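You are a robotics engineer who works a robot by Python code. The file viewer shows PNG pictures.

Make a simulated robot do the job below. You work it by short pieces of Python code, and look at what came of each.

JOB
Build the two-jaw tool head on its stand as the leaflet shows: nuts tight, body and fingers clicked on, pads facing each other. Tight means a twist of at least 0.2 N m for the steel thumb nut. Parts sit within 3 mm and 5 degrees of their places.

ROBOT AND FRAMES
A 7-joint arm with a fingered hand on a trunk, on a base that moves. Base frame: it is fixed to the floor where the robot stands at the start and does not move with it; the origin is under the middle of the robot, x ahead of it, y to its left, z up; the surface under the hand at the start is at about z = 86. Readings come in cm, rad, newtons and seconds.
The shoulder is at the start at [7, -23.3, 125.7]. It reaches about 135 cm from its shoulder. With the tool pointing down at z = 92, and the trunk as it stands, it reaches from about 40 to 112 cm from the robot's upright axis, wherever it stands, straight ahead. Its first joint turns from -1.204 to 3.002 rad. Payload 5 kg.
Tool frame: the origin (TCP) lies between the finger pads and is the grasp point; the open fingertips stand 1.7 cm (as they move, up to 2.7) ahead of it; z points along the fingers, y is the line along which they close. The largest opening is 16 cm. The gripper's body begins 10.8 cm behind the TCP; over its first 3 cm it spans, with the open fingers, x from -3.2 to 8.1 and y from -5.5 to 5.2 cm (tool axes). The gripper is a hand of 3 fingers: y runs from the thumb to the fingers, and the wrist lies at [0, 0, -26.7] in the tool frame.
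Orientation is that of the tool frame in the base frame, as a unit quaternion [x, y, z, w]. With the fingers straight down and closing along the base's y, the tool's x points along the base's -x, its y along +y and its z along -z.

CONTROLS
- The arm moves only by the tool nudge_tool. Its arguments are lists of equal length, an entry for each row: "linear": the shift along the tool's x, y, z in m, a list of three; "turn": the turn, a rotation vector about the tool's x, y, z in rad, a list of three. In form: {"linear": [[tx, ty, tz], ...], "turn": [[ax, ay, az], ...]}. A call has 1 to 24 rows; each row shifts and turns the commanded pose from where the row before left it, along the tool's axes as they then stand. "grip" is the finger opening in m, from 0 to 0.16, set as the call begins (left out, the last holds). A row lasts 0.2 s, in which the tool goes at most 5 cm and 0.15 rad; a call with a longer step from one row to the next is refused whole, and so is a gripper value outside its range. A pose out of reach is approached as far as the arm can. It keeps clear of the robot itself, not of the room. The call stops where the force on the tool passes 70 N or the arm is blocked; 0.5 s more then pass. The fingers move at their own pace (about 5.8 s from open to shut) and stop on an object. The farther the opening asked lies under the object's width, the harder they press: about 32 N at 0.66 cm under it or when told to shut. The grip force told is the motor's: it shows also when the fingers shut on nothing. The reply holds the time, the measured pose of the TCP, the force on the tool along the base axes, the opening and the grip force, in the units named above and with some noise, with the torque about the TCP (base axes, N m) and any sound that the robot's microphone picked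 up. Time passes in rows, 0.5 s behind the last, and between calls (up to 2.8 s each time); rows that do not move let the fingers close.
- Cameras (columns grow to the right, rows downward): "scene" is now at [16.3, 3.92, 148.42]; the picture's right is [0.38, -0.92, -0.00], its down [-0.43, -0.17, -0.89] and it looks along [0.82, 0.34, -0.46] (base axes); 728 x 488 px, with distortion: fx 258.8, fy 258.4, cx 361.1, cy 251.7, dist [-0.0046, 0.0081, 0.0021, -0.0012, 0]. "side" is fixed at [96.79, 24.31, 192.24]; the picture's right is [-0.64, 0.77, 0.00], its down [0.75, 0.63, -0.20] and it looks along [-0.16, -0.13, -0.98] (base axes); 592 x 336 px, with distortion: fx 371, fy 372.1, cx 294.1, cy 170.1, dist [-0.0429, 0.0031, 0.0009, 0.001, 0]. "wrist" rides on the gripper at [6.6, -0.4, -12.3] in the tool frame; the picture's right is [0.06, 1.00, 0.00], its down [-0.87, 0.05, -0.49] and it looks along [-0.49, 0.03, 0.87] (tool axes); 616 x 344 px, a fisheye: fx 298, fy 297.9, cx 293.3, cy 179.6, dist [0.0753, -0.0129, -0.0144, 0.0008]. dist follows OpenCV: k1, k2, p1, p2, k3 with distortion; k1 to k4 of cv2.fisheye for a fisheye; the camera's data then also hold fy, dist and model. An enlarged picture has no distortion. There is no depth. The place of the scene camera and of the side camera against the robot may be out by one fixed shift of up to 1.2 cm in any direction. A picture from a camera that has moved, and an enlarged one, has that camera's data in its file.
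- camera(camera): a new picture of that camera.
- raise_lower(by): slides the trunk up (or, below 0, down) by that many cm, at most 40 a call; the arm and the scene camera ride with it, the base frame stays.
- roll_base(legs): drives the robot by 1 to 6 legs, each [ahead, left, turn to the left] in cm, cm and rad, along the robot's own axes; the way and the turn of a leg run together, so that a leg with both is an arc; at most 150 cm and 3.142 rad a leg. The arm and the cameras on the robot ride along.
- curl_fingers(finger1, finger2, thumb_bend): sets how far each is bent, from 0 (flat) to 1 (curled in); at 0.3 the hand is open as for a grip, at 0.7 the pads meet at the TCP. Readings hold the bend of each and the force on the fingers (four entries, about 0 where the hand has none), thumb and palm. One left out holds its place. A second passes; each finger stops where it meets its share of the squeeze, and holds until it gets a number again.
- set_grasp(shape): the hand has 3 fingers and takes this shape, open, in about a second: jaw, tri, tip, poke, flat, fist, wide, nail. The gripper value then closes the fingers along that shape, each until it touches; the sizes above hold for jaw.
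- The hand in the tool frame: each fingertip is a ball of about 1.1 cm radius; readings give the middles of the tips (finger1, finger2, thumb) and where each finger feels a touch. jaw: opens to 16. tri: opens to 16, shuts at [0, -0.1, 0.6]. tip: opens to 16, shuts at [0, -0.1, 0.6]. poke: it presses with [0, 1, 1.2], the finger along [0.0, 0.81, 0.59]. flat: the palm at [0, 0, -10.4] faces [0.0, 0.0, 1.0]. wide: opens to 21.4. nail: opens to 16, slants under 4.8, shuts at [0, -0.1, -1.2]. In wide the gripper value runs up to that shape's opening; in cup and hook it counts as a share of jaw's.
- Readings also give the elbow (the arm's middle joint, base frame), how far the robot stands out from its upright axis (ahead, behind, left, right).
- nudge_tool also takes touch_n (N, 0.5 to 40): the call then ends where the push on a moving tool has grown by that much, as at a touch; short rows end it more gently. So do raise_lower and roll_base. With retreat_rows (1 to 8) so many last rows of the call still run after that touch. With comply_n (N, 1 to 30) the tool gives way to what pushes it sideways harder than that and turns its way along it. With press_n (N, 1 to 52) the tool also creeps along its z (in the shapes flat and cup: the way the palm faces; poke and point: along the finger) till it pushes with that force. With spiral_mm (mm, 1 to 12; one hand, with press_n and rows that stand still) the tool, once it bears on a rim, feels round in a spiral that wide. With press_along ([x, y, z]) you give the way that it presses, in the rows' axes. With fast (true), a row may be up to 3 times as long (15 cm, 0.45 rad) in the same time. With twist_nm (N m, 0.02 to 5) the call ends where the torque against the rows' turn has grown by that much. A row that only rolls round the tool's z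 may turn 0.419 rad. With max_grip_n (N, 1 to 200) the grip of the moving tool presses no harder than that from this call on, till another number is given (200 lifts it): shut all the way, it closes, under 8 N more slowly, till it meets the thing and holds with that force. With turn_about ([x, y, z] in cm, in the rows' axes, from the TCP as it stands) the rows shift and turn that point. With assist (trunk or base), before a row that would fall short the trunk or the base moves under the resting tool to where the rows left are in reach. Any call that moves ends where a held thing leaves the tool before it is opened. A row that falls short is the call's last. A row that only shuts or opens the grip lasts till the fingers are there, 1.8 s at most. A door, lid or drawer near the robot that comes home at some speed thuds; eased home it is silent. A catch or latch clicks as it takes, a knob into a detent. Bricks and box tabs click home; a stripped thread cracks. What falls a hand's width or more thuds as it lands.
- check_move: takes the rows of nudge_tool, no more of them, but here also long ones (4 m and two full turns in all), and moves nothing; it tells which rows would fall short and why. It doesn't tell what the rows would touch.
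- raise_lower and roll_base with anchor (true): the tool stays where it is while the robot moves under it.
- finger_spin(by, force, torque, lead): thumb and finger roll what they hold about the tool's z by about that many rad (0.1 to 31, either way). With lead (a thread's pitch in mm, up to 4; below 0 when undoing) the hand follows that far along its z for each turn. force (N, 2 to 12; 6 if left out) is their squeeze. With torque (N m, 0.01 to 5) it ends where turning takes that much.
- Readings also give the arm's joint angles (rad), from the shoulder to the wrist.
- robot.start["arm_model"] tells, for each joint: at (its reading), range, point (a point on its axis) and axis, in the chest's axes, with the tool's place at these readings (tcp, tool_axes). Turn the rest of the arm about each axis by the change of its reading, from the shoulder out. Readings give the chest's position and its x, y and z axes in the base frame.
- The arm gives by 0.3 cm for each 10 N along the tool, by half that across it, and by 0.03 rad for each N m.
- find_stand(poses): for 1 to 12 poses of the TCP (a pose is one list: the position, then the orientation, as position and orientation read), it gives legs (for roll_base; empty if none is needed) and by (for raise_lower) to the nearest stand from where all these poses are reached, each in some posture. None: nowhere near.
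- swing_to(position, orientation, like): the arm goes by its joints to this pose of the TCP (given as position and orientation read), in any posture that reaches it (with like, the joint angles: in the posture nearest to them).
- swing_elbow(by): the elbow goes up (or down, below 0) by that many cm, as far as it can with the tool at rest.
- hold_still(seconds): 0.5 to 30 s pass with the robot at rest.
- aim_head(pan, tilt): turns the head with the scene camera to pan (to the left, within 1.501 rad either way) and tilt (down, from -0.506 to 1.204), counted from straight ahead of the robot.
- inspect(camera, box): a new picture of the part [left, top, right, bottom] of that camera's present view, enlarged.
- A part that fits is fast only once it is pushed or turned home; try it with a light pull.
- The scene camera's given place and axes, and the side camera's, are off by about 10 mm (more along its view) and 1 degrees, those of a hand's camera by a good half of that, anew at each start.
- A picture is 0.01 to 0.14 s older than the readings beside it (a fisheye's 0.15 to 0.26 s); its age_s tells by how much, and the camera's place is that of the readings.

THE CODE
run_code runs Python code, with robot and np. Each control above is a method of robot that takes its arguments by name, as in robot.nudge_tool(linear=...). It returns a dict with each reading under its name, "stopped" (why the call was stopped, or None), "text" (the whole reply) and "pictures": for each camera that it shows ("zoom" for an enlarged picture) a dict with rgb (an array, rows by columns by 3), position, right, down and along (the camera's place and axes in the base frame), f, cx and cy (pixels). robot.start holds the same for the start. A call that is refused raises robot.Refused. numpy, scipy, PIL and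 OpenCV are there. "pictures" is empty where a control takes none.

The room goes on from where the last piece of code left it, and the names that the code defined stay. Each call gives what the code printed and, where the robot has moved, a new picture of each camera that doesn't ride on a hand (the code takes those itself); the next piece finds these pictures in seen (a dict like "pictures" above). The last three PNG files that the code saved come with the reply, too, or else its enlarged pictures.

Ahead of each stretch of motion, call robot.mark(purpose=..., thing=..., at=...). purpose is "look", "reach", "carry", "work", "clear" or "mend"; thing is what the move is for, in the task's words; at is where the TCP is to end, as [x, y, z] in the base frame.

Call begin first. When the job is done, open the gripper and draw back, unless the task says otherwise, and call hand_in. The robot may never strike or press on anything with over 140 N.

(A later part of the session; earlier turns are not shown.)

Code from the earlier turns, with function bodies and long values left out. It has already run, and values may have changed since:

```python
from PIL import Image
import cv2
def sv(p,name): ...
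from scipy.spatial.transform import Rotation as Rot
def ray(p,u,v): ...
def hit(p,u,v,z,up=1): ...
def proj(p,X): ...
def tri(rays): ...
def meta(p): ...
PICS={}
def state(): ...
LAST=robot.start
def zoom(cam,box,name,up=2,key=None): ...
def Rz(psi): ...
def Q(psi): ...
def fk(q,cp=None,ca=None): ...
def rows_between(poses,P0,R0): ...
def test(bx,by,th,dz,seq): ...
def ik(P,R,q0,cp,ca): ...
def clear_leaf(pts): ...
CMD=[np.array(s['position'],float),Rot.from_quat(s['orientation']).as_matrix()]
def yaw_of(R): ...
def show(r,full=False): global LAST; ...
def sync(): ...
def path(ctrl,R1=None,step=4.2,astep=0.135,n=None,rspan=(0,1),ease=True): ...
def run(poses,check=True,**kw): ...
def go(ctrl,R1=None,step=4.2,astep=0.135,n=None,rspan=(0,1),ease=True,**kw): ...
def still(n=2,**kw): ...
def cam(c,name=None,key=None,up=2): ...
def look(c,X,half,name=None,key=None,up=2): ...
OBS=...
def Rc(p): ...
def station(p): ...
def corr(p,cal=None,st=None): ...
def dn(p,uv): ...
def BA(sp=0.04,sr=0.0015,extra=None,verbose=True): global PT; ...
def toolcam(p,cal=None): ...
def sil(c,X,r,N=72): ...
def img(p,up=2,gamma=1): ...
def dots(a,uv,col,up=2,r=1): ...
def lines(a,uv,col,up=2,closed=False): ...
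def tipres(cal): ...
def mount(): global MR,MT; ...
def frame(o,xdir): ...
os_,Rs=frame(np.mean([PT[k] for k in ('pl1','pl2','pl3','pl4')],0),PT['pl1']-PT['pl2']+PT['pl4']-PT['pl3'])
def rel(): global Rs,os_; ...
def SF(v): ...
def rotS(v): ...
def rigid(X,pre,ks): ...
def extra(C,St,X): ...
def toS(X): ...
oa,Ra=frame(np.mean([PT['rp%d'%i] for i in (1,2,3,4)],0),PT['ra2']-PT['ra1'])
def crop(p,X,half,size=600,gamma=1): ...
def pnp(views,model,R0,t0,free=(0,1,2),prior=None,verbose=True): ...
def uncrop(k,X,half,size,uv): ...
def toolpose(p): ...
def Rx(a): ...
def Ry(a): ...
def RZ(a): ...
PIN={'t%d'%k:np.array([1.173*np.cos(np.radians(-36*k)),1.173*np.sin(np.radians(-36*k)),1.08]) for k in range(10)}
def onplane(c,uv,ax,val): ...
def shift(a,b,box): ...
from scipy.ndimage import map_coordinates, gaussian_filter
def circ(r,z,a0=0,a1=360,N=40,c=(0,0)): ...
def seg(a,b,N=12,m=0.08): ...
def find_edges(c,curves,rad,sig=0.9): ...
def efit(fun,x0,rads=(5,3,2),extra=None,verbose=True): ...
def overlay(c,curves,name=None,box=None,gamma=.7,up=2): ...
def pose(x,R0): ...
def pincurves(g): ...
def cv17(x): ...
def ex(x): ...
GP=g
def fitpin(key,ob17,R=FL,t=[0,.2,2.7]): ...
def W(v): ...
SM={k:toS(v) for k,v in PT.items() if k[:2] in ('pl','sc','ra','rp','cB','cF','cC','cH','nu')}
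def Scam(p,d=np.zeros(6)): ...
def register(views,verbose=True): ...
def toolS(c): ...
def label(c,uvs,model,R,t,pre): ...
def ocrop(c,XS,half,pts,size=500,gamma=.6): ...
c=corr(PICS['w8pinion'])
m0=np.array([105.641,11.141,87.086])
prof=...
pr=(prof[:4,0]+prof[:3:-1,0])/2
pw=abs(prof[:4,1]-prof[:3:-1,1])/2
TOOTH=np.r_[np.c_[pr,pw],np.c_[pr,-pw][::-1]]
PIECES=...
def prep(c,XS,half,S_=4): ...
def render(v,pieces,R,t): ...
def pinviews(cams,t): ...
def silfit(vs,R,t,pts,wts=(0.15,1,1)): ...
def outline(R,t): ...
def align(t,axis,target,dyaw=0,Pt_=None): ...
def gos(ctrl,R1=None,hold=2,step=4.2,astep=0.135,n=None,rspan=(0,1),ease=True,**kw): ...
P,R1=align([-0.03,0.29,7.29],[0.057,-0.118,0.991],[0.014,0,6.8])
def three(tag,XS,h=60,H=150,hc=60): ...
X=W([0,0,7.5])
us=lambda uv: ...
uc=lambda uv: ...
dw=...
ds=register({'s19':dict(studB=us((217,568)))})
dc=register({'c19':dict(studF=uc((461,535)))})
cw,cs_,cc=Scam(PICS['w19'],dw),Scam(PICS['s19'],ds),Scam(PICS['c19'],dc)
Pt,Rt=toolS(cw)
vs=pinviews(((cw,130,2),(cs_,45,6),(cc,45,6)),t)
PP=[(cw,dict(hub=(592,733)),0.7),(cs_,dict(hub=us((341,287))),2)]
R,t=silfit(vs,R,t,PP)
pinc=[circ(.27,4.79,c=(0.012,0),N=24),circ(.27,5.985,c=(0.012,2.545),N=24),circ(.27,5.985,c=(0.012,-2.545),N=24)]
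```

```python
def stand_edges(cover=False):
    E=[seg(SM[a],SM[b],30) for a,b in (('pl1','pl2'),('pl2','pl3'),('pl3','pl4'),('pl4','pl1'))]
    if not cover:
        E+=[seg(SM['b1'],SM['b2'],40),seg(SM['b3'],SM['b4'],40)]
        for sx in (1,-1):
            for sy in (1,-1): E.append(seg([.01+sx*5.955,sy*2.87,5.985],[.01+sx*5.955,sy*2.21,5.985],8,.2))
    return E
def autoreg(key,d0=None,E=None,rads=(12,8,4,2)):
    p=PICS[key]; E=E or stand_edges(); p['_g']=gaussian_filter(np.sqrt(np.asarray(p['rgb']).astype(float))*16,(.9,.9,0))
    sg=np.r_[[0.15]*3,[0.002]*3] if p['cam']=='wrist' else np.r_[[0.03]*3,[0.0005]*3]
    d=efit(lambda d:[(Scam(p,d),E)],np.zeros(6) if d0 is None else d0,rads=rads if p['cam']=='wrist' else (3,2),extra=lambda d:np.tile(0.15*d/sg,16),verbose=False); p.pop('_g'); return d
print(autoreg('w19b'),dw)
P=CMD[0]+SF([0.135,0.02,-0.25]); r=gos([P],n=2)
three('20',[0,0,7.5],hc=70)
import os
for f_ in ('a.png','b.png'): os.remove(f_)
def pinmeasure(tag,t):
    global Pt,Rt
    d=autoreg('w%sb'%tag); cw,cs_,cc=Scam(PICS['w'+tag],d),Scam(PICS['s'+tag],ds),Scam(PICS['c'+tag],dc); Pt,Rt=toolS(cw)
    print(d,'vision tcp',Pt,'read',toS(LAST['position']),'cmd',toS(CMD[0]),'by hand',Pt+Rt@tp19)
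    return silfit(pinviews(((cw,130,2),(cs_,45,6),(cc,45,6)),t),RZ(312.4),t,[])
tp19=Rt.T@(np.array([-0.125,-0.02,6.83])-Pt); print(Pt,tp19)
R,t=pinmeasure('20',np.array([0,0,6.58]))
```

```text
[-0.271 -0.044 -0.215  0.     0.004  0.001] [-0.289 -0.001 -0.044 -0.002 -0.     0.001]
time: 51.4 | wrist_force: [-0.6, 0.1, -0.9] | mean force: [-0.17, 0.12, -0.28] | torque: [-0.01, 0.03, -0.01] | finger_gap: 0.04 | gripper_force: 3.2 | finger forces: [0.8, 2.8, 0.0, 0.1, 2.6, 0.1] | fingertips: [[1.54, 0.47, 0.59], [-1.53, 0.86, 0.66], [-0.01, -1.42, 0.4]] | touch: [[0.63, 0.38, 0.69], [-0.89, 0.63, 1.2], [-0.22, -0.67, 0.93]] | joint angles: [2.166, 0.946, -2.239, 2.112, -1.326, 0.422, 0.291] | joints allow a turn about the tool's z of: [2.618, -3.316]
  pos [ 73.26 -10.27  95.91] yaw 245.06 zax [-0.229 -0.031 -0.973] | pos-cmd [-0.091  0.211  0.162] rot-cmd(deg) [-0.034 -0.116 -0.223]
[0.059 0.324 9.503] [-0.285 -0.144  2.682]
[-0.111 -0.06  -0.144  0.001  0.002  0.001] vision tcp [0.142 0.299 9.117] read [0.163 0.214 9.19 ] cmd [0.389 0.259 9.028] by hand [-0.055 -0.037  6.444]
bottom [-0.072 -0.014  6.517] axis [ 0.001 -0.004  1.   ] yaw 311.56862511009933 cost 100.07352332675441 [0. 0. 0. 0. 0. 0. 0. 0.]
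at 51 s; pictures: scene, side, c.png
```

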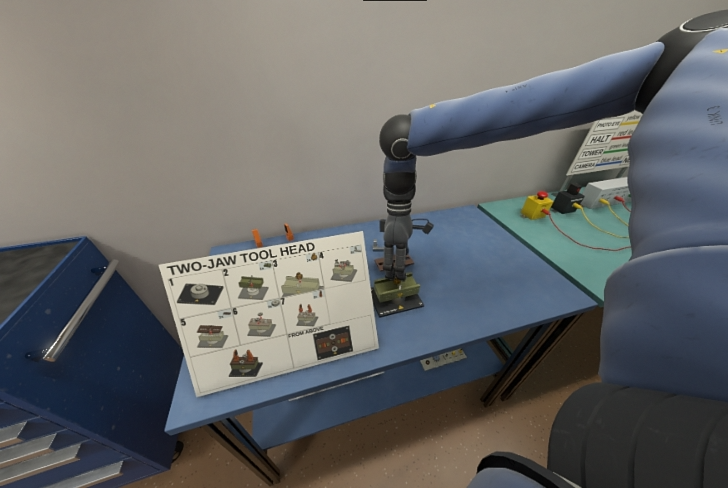

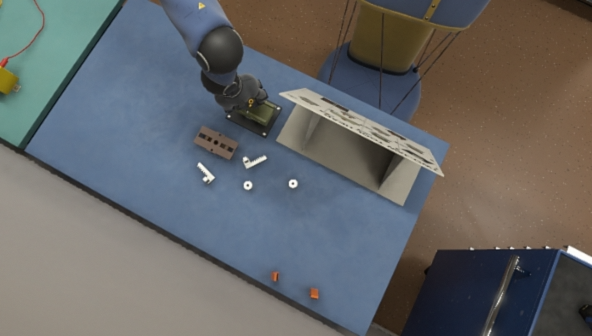

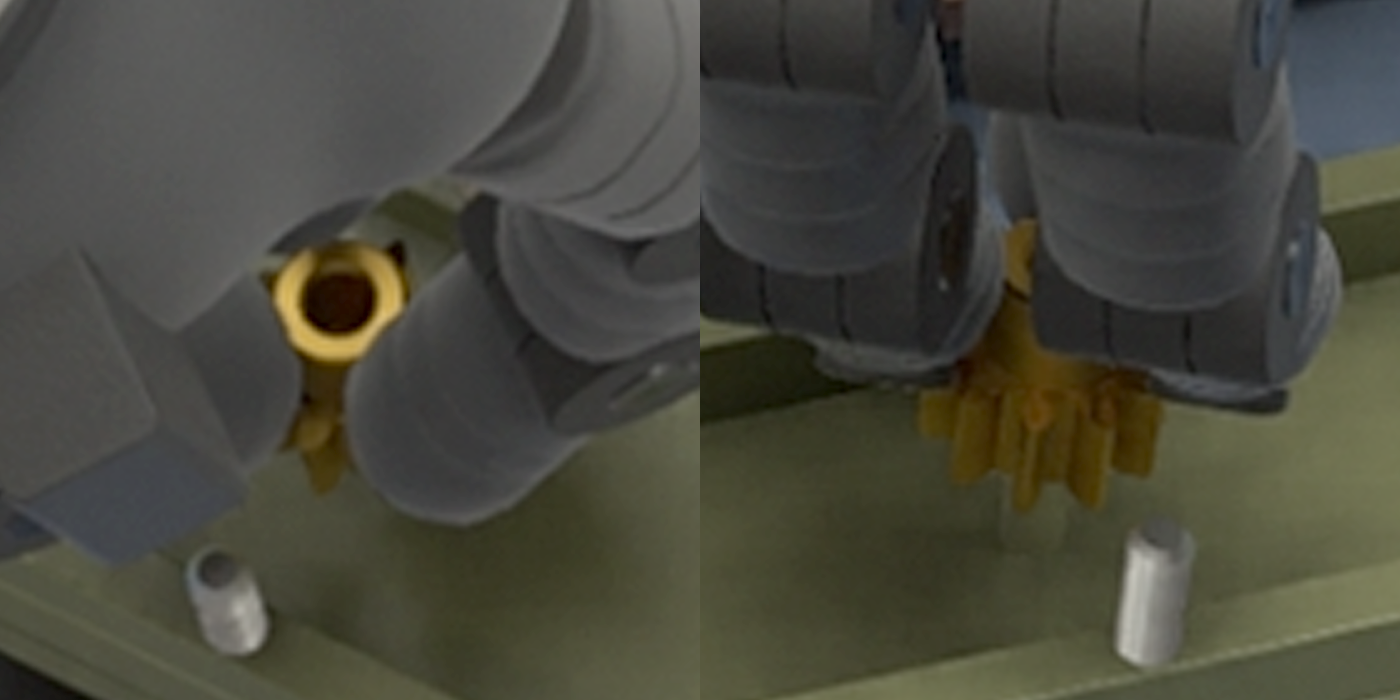

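```python
P=CMD[0]+SF([0.07,0.015,0]); z0=CMD[0][2]; zr=LAST['position'][2]
r=run([(P+[0,0,-d],CMD[1]) for d in (0.02,0.12,0.25,0.4,0.6,0.8,0.95,0.95)],touch_n=2)
if r['stopped']: CMD[0][2]=z0+r['position'][2]-zr
three('21',[0,0,7],hc=70)
for f_ in ('a.png','b.png'): os.remove(f_)
R,t=pinmeasure('21',np.array([0,0,6.5+r['position'][2]-zr]))
```

```text
time: 52.9 | wrist_force: [-0.2, 0.2, 0.9] | torque: [-0.03, 0.0, -0.02] | finger_gap: 0.03 | gripper_force: 3.7 | finger forces: [1.0, 1.9, 0.0, 0.1, 1.6, 0.0] | fingertips: [[1.54, 0.47, 0.59], [-1.53, 0.86, 0.66], [0.02, -1.35, 0.49]] | touch: [[0.63, 0.3, 0.81], [-0.79, 0.61, 1.12], [-0.1, -0.38, 0.86]] | joint angles: [2.164, 0.948, -2.238, 2.11, -1.328, 0.421, 0.29] | joints allow a turn about the tool's z of: [2.618, -3.316] | stopped in row 5: the force on the tool changed by as much as was asked; the commanded pose now lies on the row's line, as far along as the tool got
  pos [ 73.25 -10.38  95.74] yaw 245.06 zax [-0.229 -0.031 -0.973] | pos-cmd [-0.13   0.167  0.942] rot-cmd(deg) [-0.034 -0.116 -0.223]
[-0.008  0.075 -0.14   0.     0.002 -0.   ] vision tcp [0.296 0.348 8.972] read [0.269 0.181 9.02 ] cmd [0.459 0.274 8.858] by hand [0.103 0.011 6.299]
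bottom [-0.036  0.055  6.298] axis [ 0.037 -0.065  0.997] yaw 308.06422557803535 cost 90.5227994714181 [0. 0. 0. 0. 0. 0. 0. 0.]
at 53 s; pictures: scene, side, c.png
```

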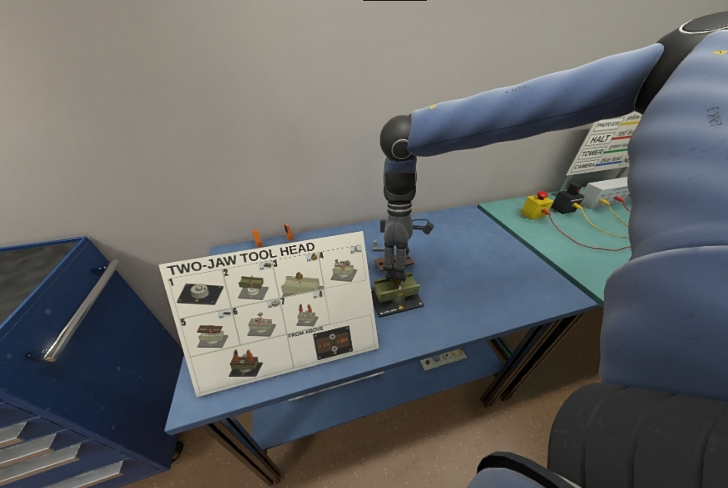

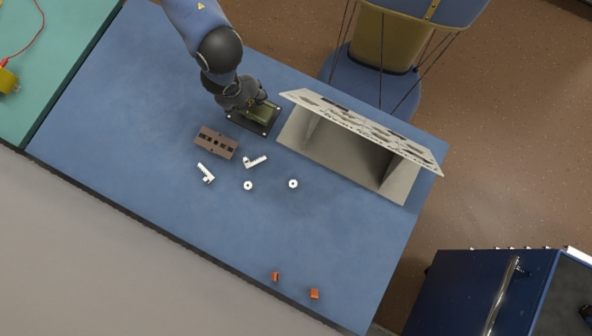

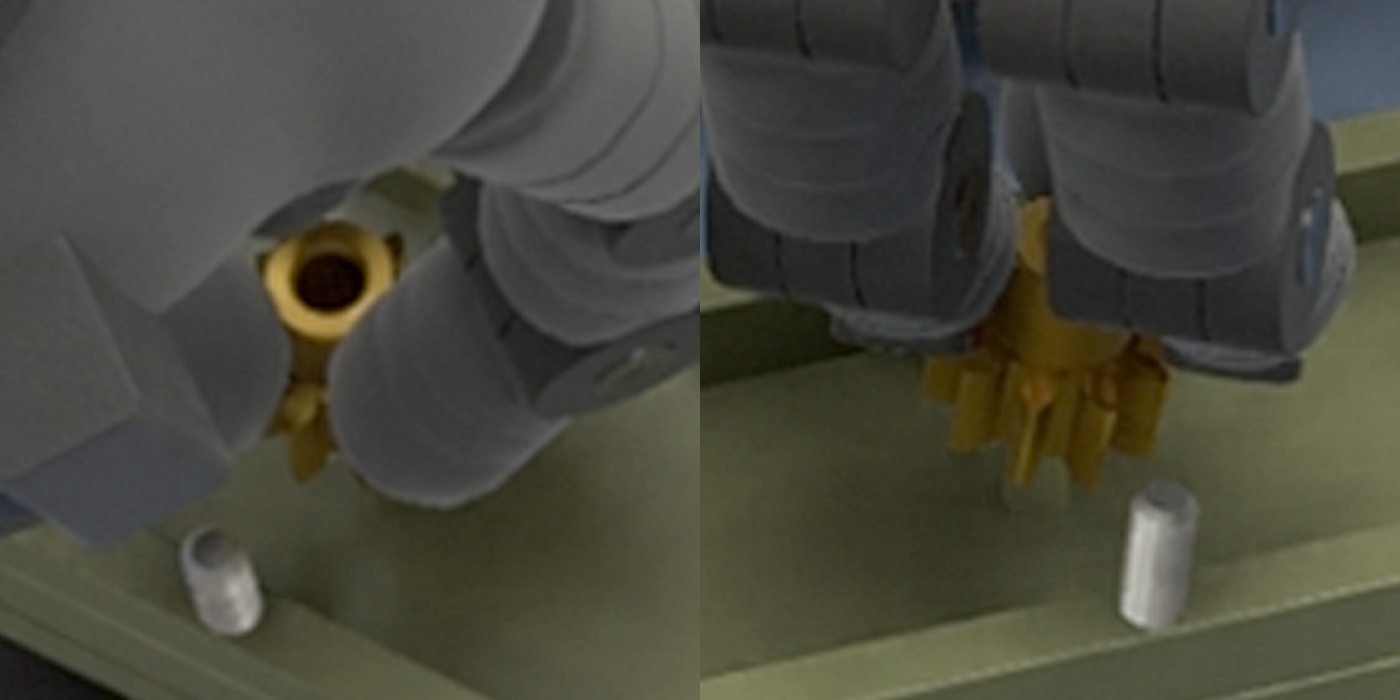

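```python
d=autoreg('w21b'); cw,cs_,cc=Scam(PICS['w21'],d),Scam(PICS['s21'],ds),Scam(PICS['c21'],dc)
c=toolcam(PICS['w4bodyc']); print('pin dia',np.linalg.norm(onplane(c,(493,622),2,-1.0)-onplane(c,(594,626),2,-1.0)),'top',np.linalg.norm(onplane(c,(505,632),2,-1.08)-onplane(c,(582,635),2,-1.08)),'stud',np.linalg.norm(onplane(c,(27,690),2,-2.0)-onplane(c,(132,700),2,-2.0)),np.linalg.norm(onplane(c,(36,709),2,-2.14)-onplane(c,(112,713),2,-2.14)))
print('studs in tool',Rt.T@(SM['studF']-Pt),Rt.T@(SM['studB']-Pt))
pinc=[circ(.285,4.79,c=(0.012,0),N=24),circ(.27,5.985,c=(0.012,2.545),N=24),circ(.27,5.985,c=(0.012,-2.545),N=24)]
Image.fromarray(np.hstack([ocrop(c,t+[0,0,.5],h,outline(R,t)+pinc) for c,h in ((cw,170),(cs_,60),(cc,60))])).save('a.png')
```

```text
pin dia 0.6009082532250987 top 0.4560902858610916 stud 0.5776320760128199 0.4146631903610165
studs in tool [1.319 2.111 2.095] [-1.722 -1.798  0.922]
at 53 s; pictures: a.png
```

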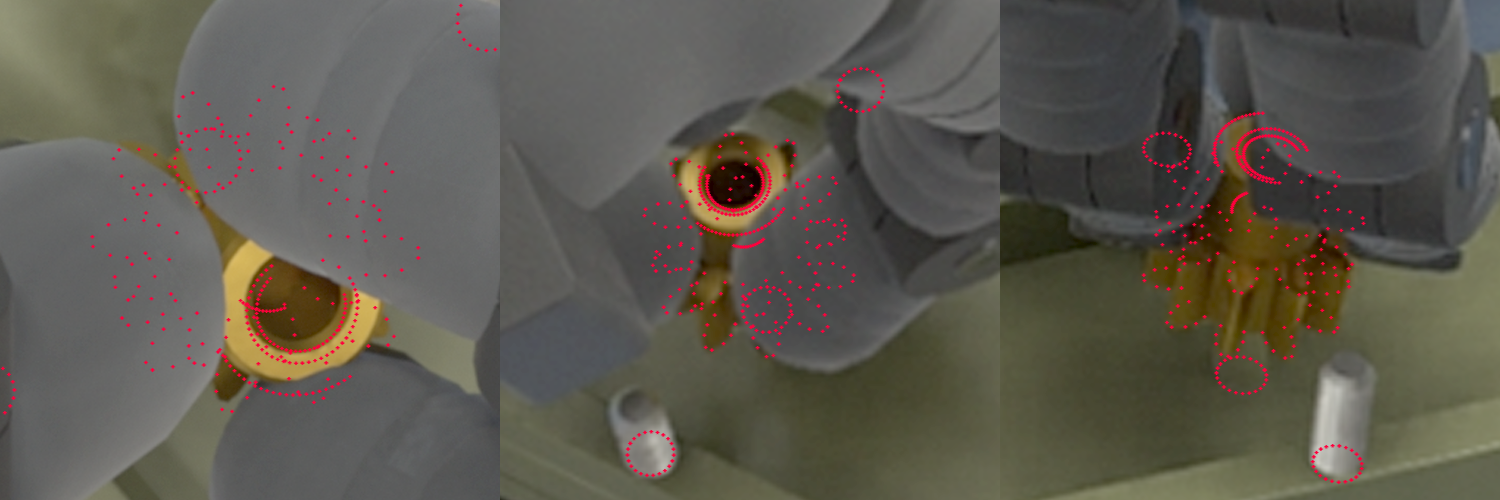

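```python
P=CMD[0]+SF([-0.06,0.09,0]); z0=CMD[0][2]; zr=LAST['position'][2]
r=run([(P+[0,0,-d],CMD[1]) for d in (0.0,0.06,0.15,0.27,0.4,0.5,0.5,0.5)],touch_n=4)
if r['stopped']: CMD[0][2]=z0+r['position'][2]-zr
three('22',[0,0,7],hc=70)
for f_ in ('a.png','b.png'): os.remove(f_)
R,t=pinmeasure('22',np.array([0,0,6.3+r['position'][2]-zr]))
```

```text
time: 54.8 | wrist_force: [0.1, 0.1, -0.1] | mean force: [-0.08, 0.06, 0.39] | torque: [-0.02, -0.02, 0.01] | finger_gap: 0.03 | gripper_force: 4.8 | finger forces: [0.0, 0.0, 0.1, 0.0, 0.0, 0.0] | fingertips: [[1.56, 0.43, 0.52], [-1.49, 0.53, 0.57], [0.08, -0.98, 0.38]] | joint angles: [2.154, 0.946, -2.239, 2.108, -1.323, 0.412, 0.29] | joints allow a turn about the tool's z of: [2.618, -3.316]
  pos [ 73.33 -10.21  95.25] yaw 245.06 zax [-0.229 -0.031 -0.973] | pos-cmd [-0.126  0.259  0.172] rot-cmd(deg) [-0.034 -0.116 -0.223]
[-0.032 -0.054 -0.109  0.004  0.001  0.   ] vision tcp [0.214 0.41  8.412] read [0.119 0.295 8.53 ] cmd [0.399 0.364 8.358] by hand [0.022 0.074 5.739]
bottom [-0.002  0.098  5.012] axis [-0.056 -0.101  0.993] yaw 307.601905178012 cost 92.90155634609006 [0. 0. 0. 0. 0. 0. 0. 0.]
at 55 s; pictures: scene, side, c.png
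```

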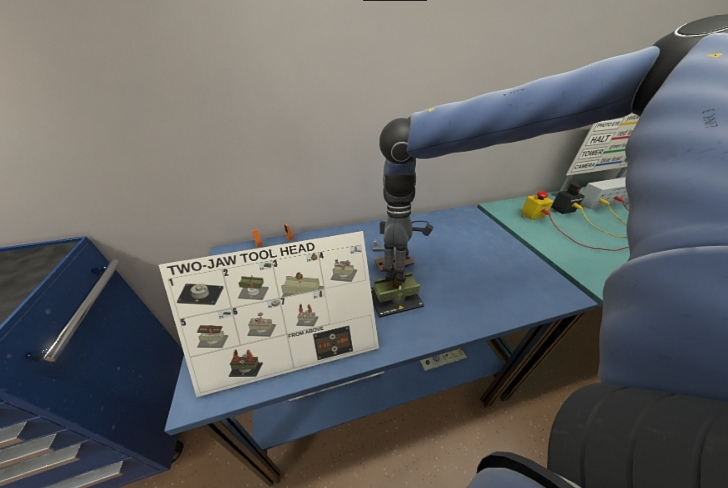

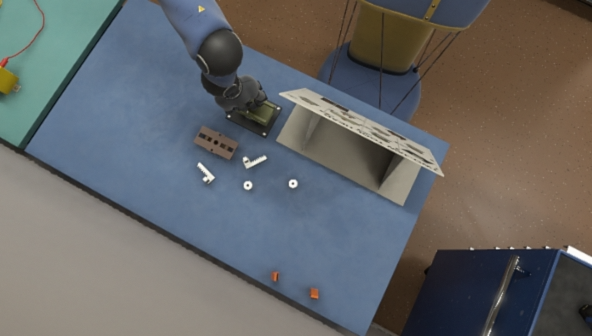

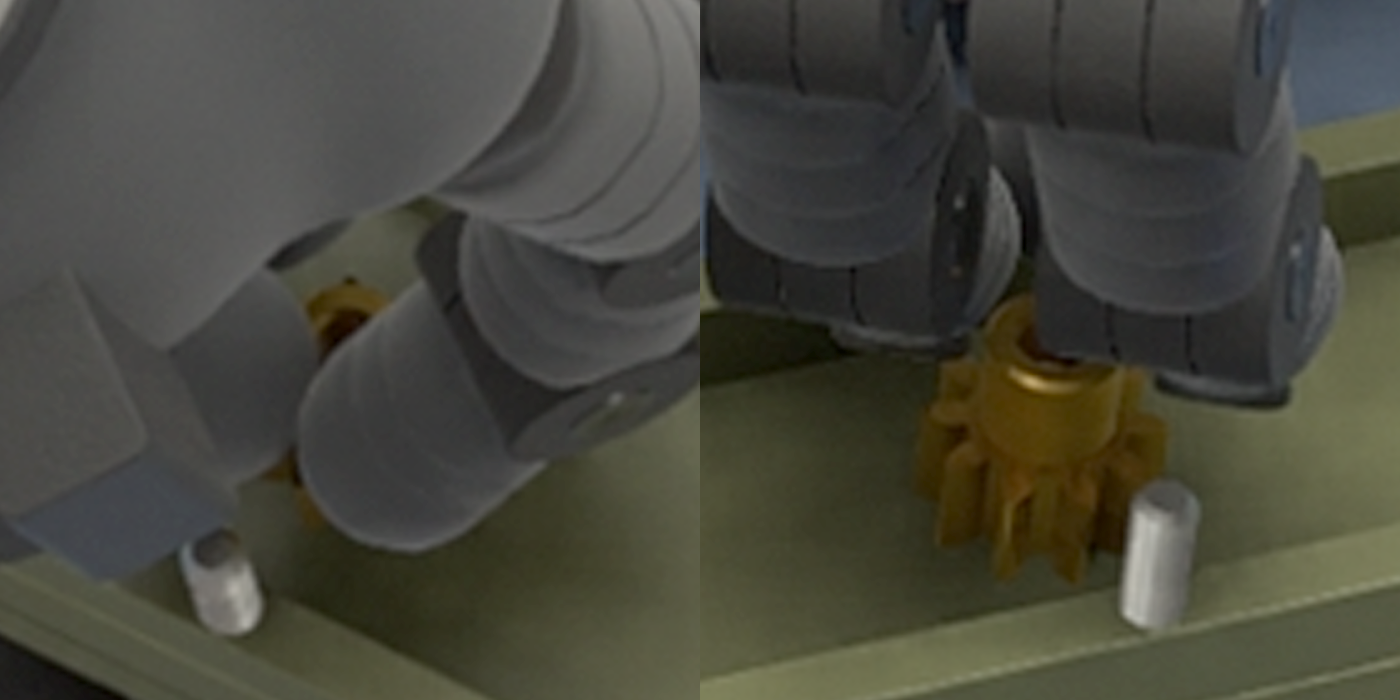

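```python
robot.mark(purpose='clear',thing='pinion',at=[73.8,-10.2,98.5])
r=gos([CMD[0]+[0,0,2],[73.8,-10.2,98.5]],Rz(238)@Rx(-2),hold=1,n=5,rspan=(0.25,1),grip=0.03,max_grip_n=16)
look('wrist',W([0,0,6]),50,'a.png','w23');look('wrist',W([0,0,5]),150,'b.png','w23b');
```

```text
time: 56.1 | wrist_force: [-0.1, 0.4, -0.2] | torque: [-0.01, -0.01, 0.02] | finger_gap: 2.99 | gripper_force: 0.1 | finger forces: [0.0, 0.1, 0.0, 0.1, 0.0, 0.0] | fingertips: [[1.49, 2.46, 0.63], [-1.49, 2.58, 0.54], [-0.03, -2.66, 0.56]] | joint angles: [2.225, 1.019, -2.187, 2.232, -1.321, 0.26, 0.476] | joints allow a turn about the tool's z of: [2.443, -3.491]
  pos [ 73.76 -10.22  98.57] yaw 238.15 zax [-0.03   0.022 -0.999] | pos-cmd [-0.04 -0.02  0.07] rot-cmd(deg) [0.202 0.048 0.151]
at 56 s; pictures: scene, side, a.png, b.png
```

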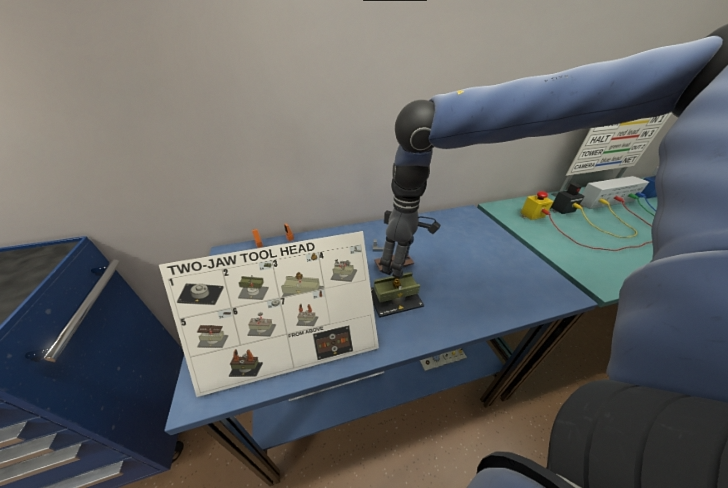

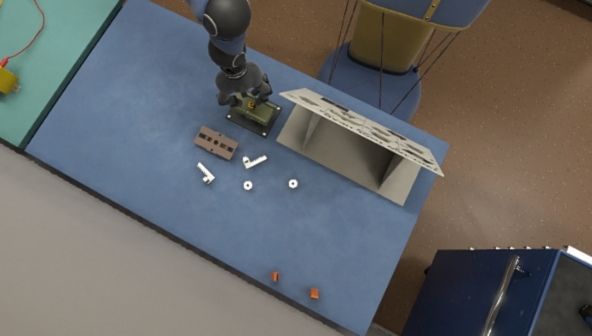

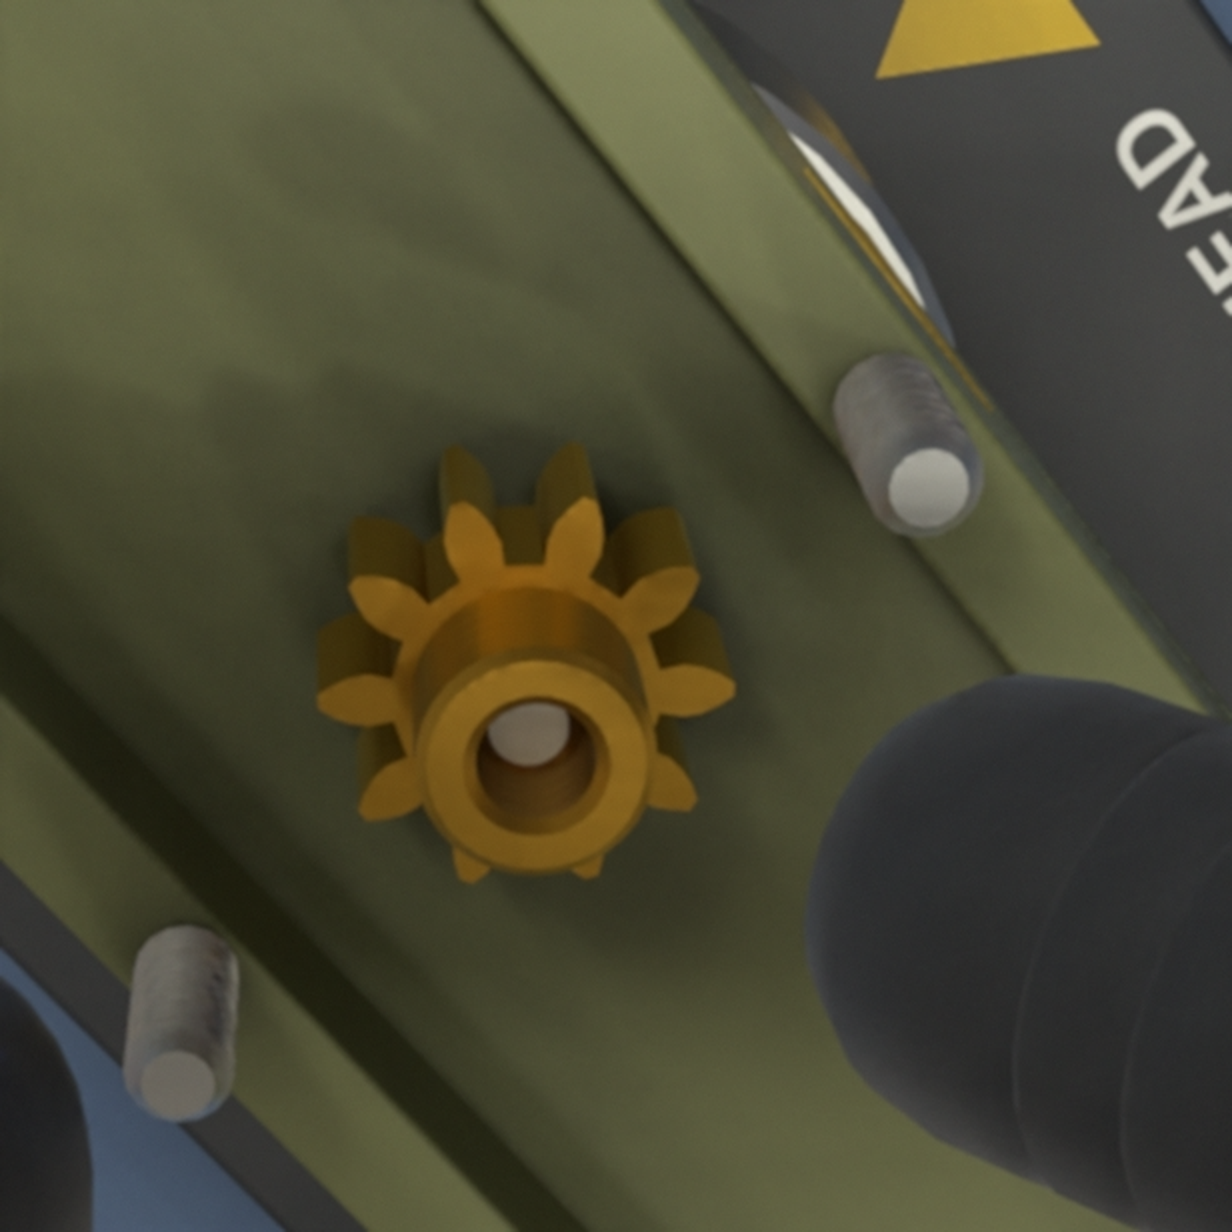

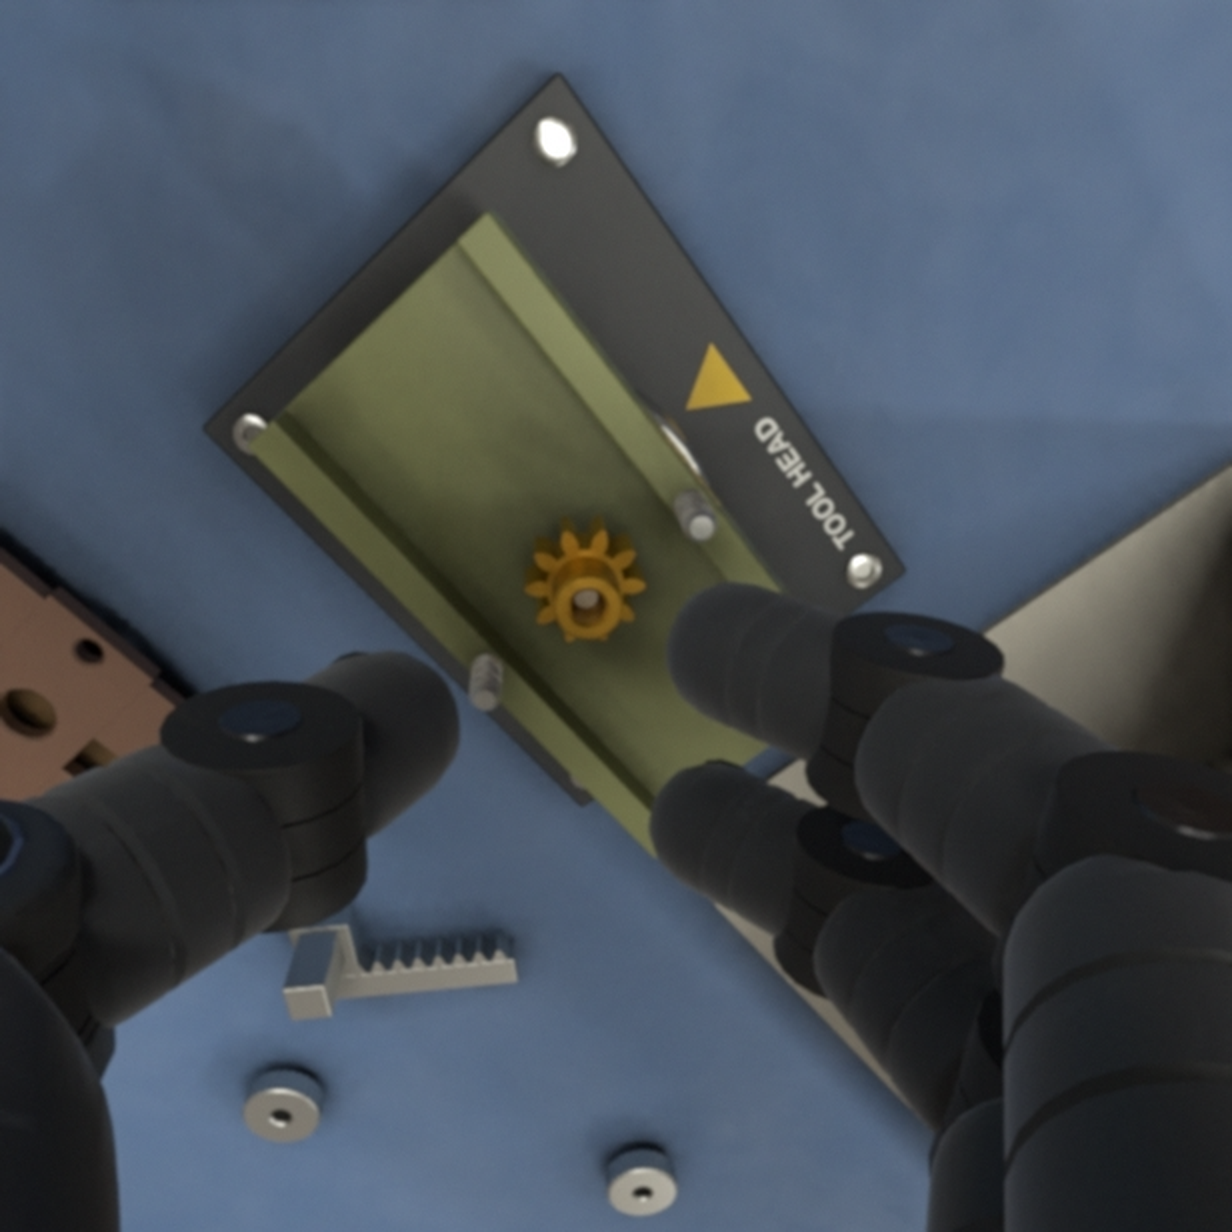

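```python
REG={'w23b':dict(pl1=(559,72),pl2=(907,570),pl3=(582,807),pl4=(202,428),sc1=(556,140),sc2=(864,570),b1=(489,213),b4=(246,448),ra2=(518,981),ra3=(515,959),nut1=(281,1118),nut2=(643,1194),cC=(29,711),cHF=(88,650)),'w23':dict(studF=(929,487),studB=(177,1084))}
d=register(REG); c=Scam(PICS['w23'],d)
tt=[(592,499),(697,573),(736,687),(694,806),(592,878),(468,881),(361,815),(317,699),(352,581),(460,504)]
R,t=pnp([(c,{**{'t%d'%i:u for i,u in enumerate(tt)},'hub':(536,765),'f0':(576,444),'f9':(455,448)})],PIN,RZ(306),[0,0,4.8],free=(2,)); print('pinion yaw',yaw_of(R))
T=np.array([hit(c,*u,4.79+1.08,2) for u in tt]); print(T.mean(0),np.linalg.norm(T-T.mean(0),axis=1).mean(),hit(c,528,728,6.443,2))
# calibrate the edge model on registered views
D={'w23b':d,'w19b':dw,'w7body':register({'w7body':{k.replace('m_',''):v for k,v in OBS['w7body'].items()}})}
def emodel(g,cover=False):
    a,b,z,L,w,x0=g; cs=[(a,-b,z),(-a,-b,z),(-a,b,z),(a,b,z)]; E=[seg(cs[i],cs[(i+1)%4],30) for i in range(4)]
    if not cover:
        E+=[seg([-L,sy*w,5.985],[L,sy*w,5.985],40,.03) for sy in (1,-1)]+[seg([x0+sx*L,sy*w,5.985],[x0+sx*L,sy*2.21,5.985],10,.2) for sx in (1,-1) for sy in (1,-1)]
    return E
cams=[Scam(PICS[k],v) for k,v in D.items()]
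GE=efit(lambda g:[(c,emodel(g)) for c in cams],[6.93,5.42,0,5.955,2.87,.01],rads=(3,2)); print(GE)
def stand_edges(cover=False): return emodel(GE,cover)
for k,v in D.items(): print(toolS(Scam(PICS[k],autoreg(k)))[0],toolS(Scam(PICS[k],v))[0])
c=cams[0]; print('inner wall',hit(c,458,242,5.985,2),hit(c,271,423,5.985,2),hit(Scam(PICS['w23'],d),485,0,5.985,2),hit(Scam(PICS['w23'],d),1017,672,5.985,2))
RA=Rz(157+63)@Rx(-2); post=np.array([oa[0],oa[1],88.85]); PA=post-RA@np.array([0.79,0,0.5])
robot.mark(purpose='reach',thing='first rack',at=PA.tolist())
r=gos([[84,-9,99],[PA[0],PA[1],96],PA+[0,0,3]],RA,hold=1,rspan=(0.2,0.9),grip=0.024)
look('wrist',oa+Ra@[2,-.8,-2],85,'a.png','w24');
```

```text
reg ['w23b', 'w23'] [-0.112  0.093 -0.072] [-0.486 -0.213  0.268] rms 0.61
   rms 0.70 sd [0.01  0.006 0.031 0.002] t [-0.022  0.     4.835] rot [ 0.    0.   -2.97]
pinion yaw 303.03042091785994
[-0.035  0.007  5.87 ] 1.1779757517459024 [-0.004  0.011  6.443]
   reg ['w7body'] [ 0.02  -0.001  0.037] [ 0.125  0.026 -0.075] rms 0.35
   efit med 0.25 inl 541/720
[7.004 5.464 0.081 5.97  2.889 0.012]
[ 0.05   0.742 11.829] [ 0.051  0.757 11.804]
[0.057 0.306 9.495] [0.059 0.324 9.503]
[-0.032  0.039 11.135] [-0.038  0.044 11.137]
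inner wall [ 5.952 -2.221  5.985] [5.968 2.254 5.985] [ 2.998 -2.216  5.985] [-1.687 -2.194  5.985]
time: 57.9 | wrist_force: [0.2, 0.7, 0.0] | torque: [0.01, 0.01, -0.02] | finger_gap: 2.25 | gripper_force: 0.0 | finger forces: [0.0, 0.0, 0.0, 0.1, 0.0, 0.0] | fingertips: [[1.46, 2.24, 0.64], [-1.5, 2.21, 0.72], [0.01, -2.37, 0.54]] | joint angles: [2.028, 0.801, -2.175, 1.89, -1.204, 0.237, 0.691] | joints allow a turn about the tool's z of: [2.269, -3.665]
  pos [86.63 -1.42 92.4 ] yaw 219.66 zax [-0.024  0.025 -0.999] | pos-cmd [0.042 0.02  0.05 ] rot-cmd(deg) [-0.086  0.101 -0.335]
at 58 s; pictures: scene, side, a.png
```

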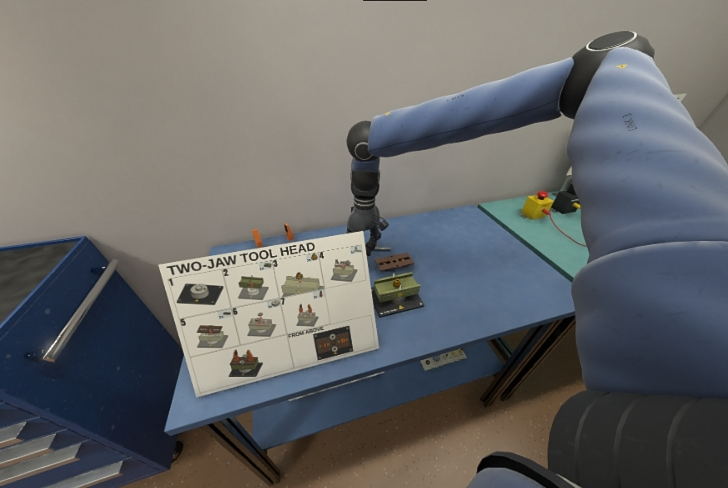

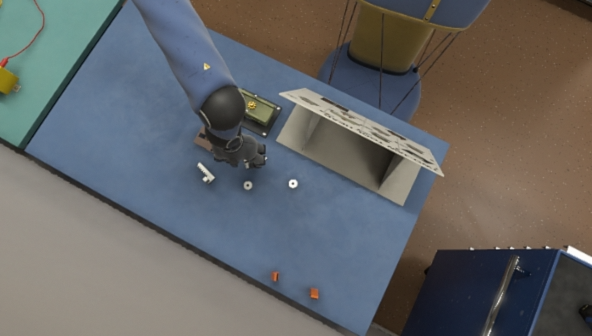

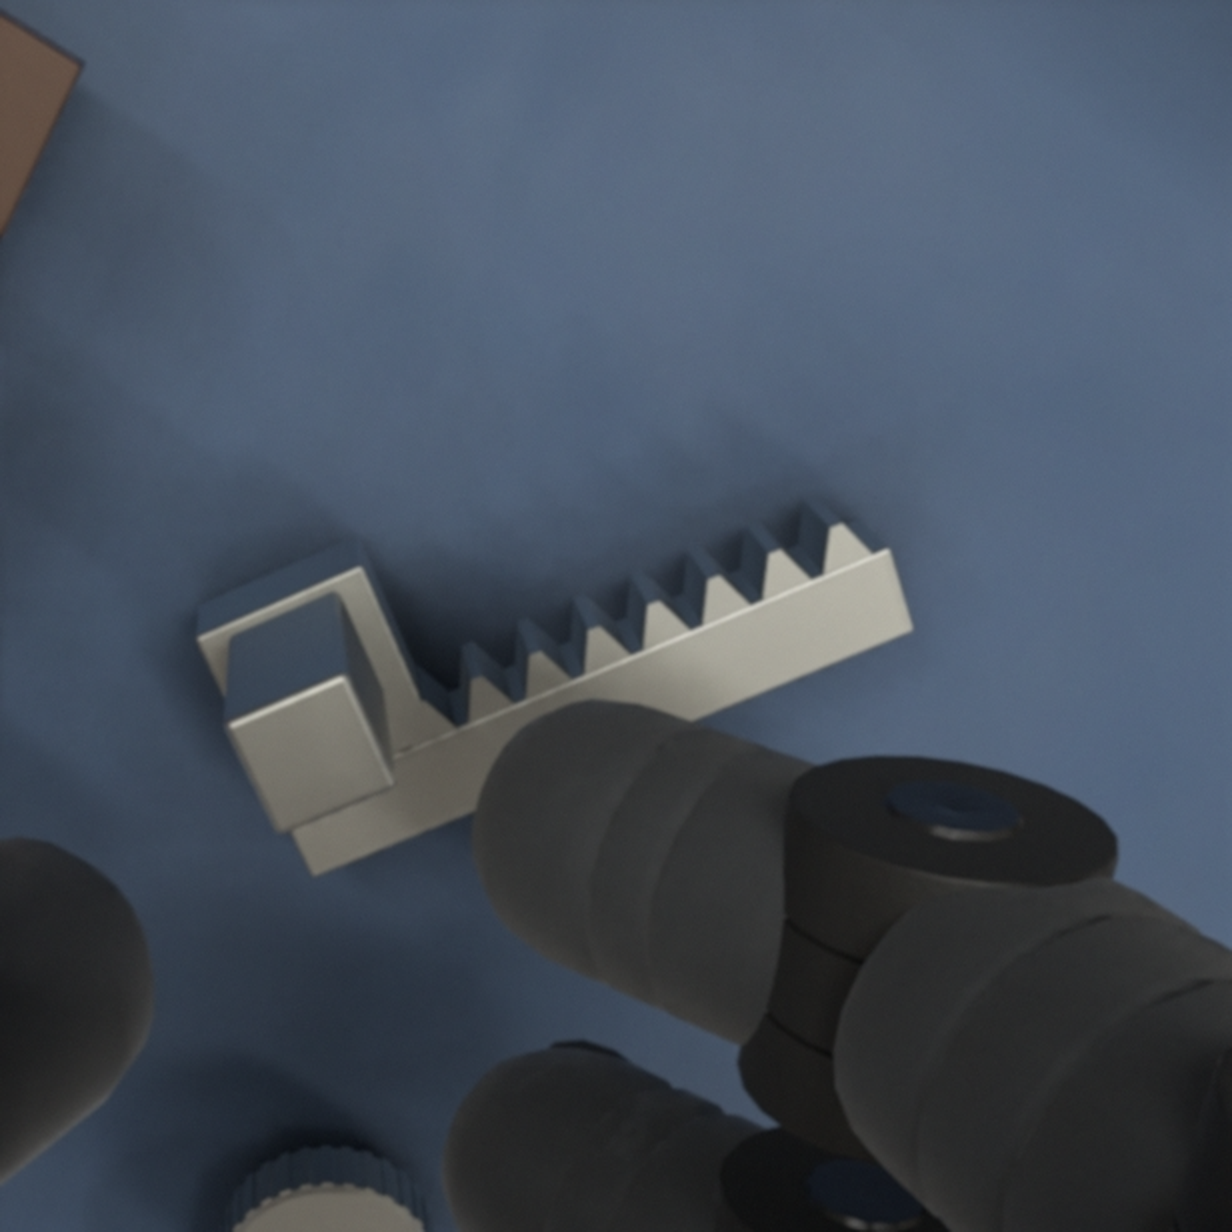

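```python
RACK=dict(ra1=[-.88,-2.18,1],ra2=[5.68,-2.18,1],ra3=[5.68,-1.275,1],ra4=[-.88,.663,1],ra5=[.88,.663,1],rp1=[-.56,-.56,3.52],rp2=[.56,-.56,3.52],rp3=[.56,.56,3.52],rp4=[-.56,.56,3.52])
RACK.update({'k%d'%i:[1.486+.628*i,-.846,1] for i in range(7)}); RACK={k:np.array(v) for k,v in RACK.items()}
ob=dict(ra1=(315,877),ra2=(914,629),ra3=(890,548),ra4=(196,638),ra5=(362,567),rp1=(279,832),rp2=(395,785),rp3=(344,676),rp4=(226,724),k0=(478,678),k3=(657,602),k6=(836,524))
R,t=pnp([(corr(PICS['w24']),ob)],RACK,RZ(157),[86,-1.9,86.05])
P,Rt=toolpose(PICS['w24']); g=Rt.T@(t+R@[0,0,2.85]-P); print('grip point in tool',g,yaw_of(Rt)-yaw_of(R))
dP=CMD[1]@(g-[0.78,0,0.53]); print(dP)
if np.linalg.norm(dP[:2])<0.5:
    r=go([CMD[0]+dP*[1,1,.4],CMD[0]+dP],n=4)
    r=still(3,grip=0.0,max_grip_n=16)
    look('wrist',oa+Ra@[2,-.8,-2],100,'a.png','w25');
```

```text
rms 0.53 sd [0.007 0.014 0.033 0.003 0.003 0.002] t [85.935 -1.945 85.486] rot [-0.207  0.025 -0.022]
grip point in tool [ 0.966 -0.144  4.051] 62.648221929515984
[-0.129 -0.135 -3.524]
time: 59.0 | wrist_force: [0.0, -0.8, -0.5] | torque: [0.01, 0.02, -0.03] | finger_gap: 2.25 | gripper_force: 0.1 | finger forces: [0.0, 0.0, 0.0, 0.0, 0.0, 0.0] | fingertips: [[1.46, 2.24, 0.64], [-1.5, 2.21, 0.72], [0.01, -2.37, 0.54]] | joint angles: [1.986, 0.799, -2.192, 1.888, -1.162, 0.195, 0.693] | joints allow a turn about the tool's z of: [2.269, -3.665]
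  pos [86.29 -1.37 88.97] yaw 219.66 zax [-0.022  0.026 -0.999] | pos-cmd [-0.169  0.205  0.144] rot-cmd(deg) [-0.047 -0.007 -0.337]
time: 60.8 | wrist_force: [0.2, 1.0, 0.1] | mean force: [0.17, 0.22, -0.01] | torque: [0.03, 0.0, -0.02] | finger_gap: 0.21 | gripper_force: 7.3 | finger forces: [5.1, 0.0, 0.0, 0.1, 5.4, 0.0] | fingertips: [[1.46, 1.23, 0.75], [-1.48, 0.5, 0.43], [0.03, -1.31, 0.5]] | touch: [[1.11, 0.52, 0.51], -, [0.48, -0.55, 0.57]] | joint angles: [1.986, 0.799, -2.192, 1.888, -1.162, 0.195, 0.693] | joints allow a turn about the tool's z of: [2.269, -3.665]
  pos [86.29 -1.36 88.95] yaw 219.77 zax [-0.024  0.03  -0.999] | pos-cmd [-0.169  0.215  0.124] rot-cmd(deg) [ 0.169  0.069 -0.231]
at 61 s; pictures: scene, side, a.png
```

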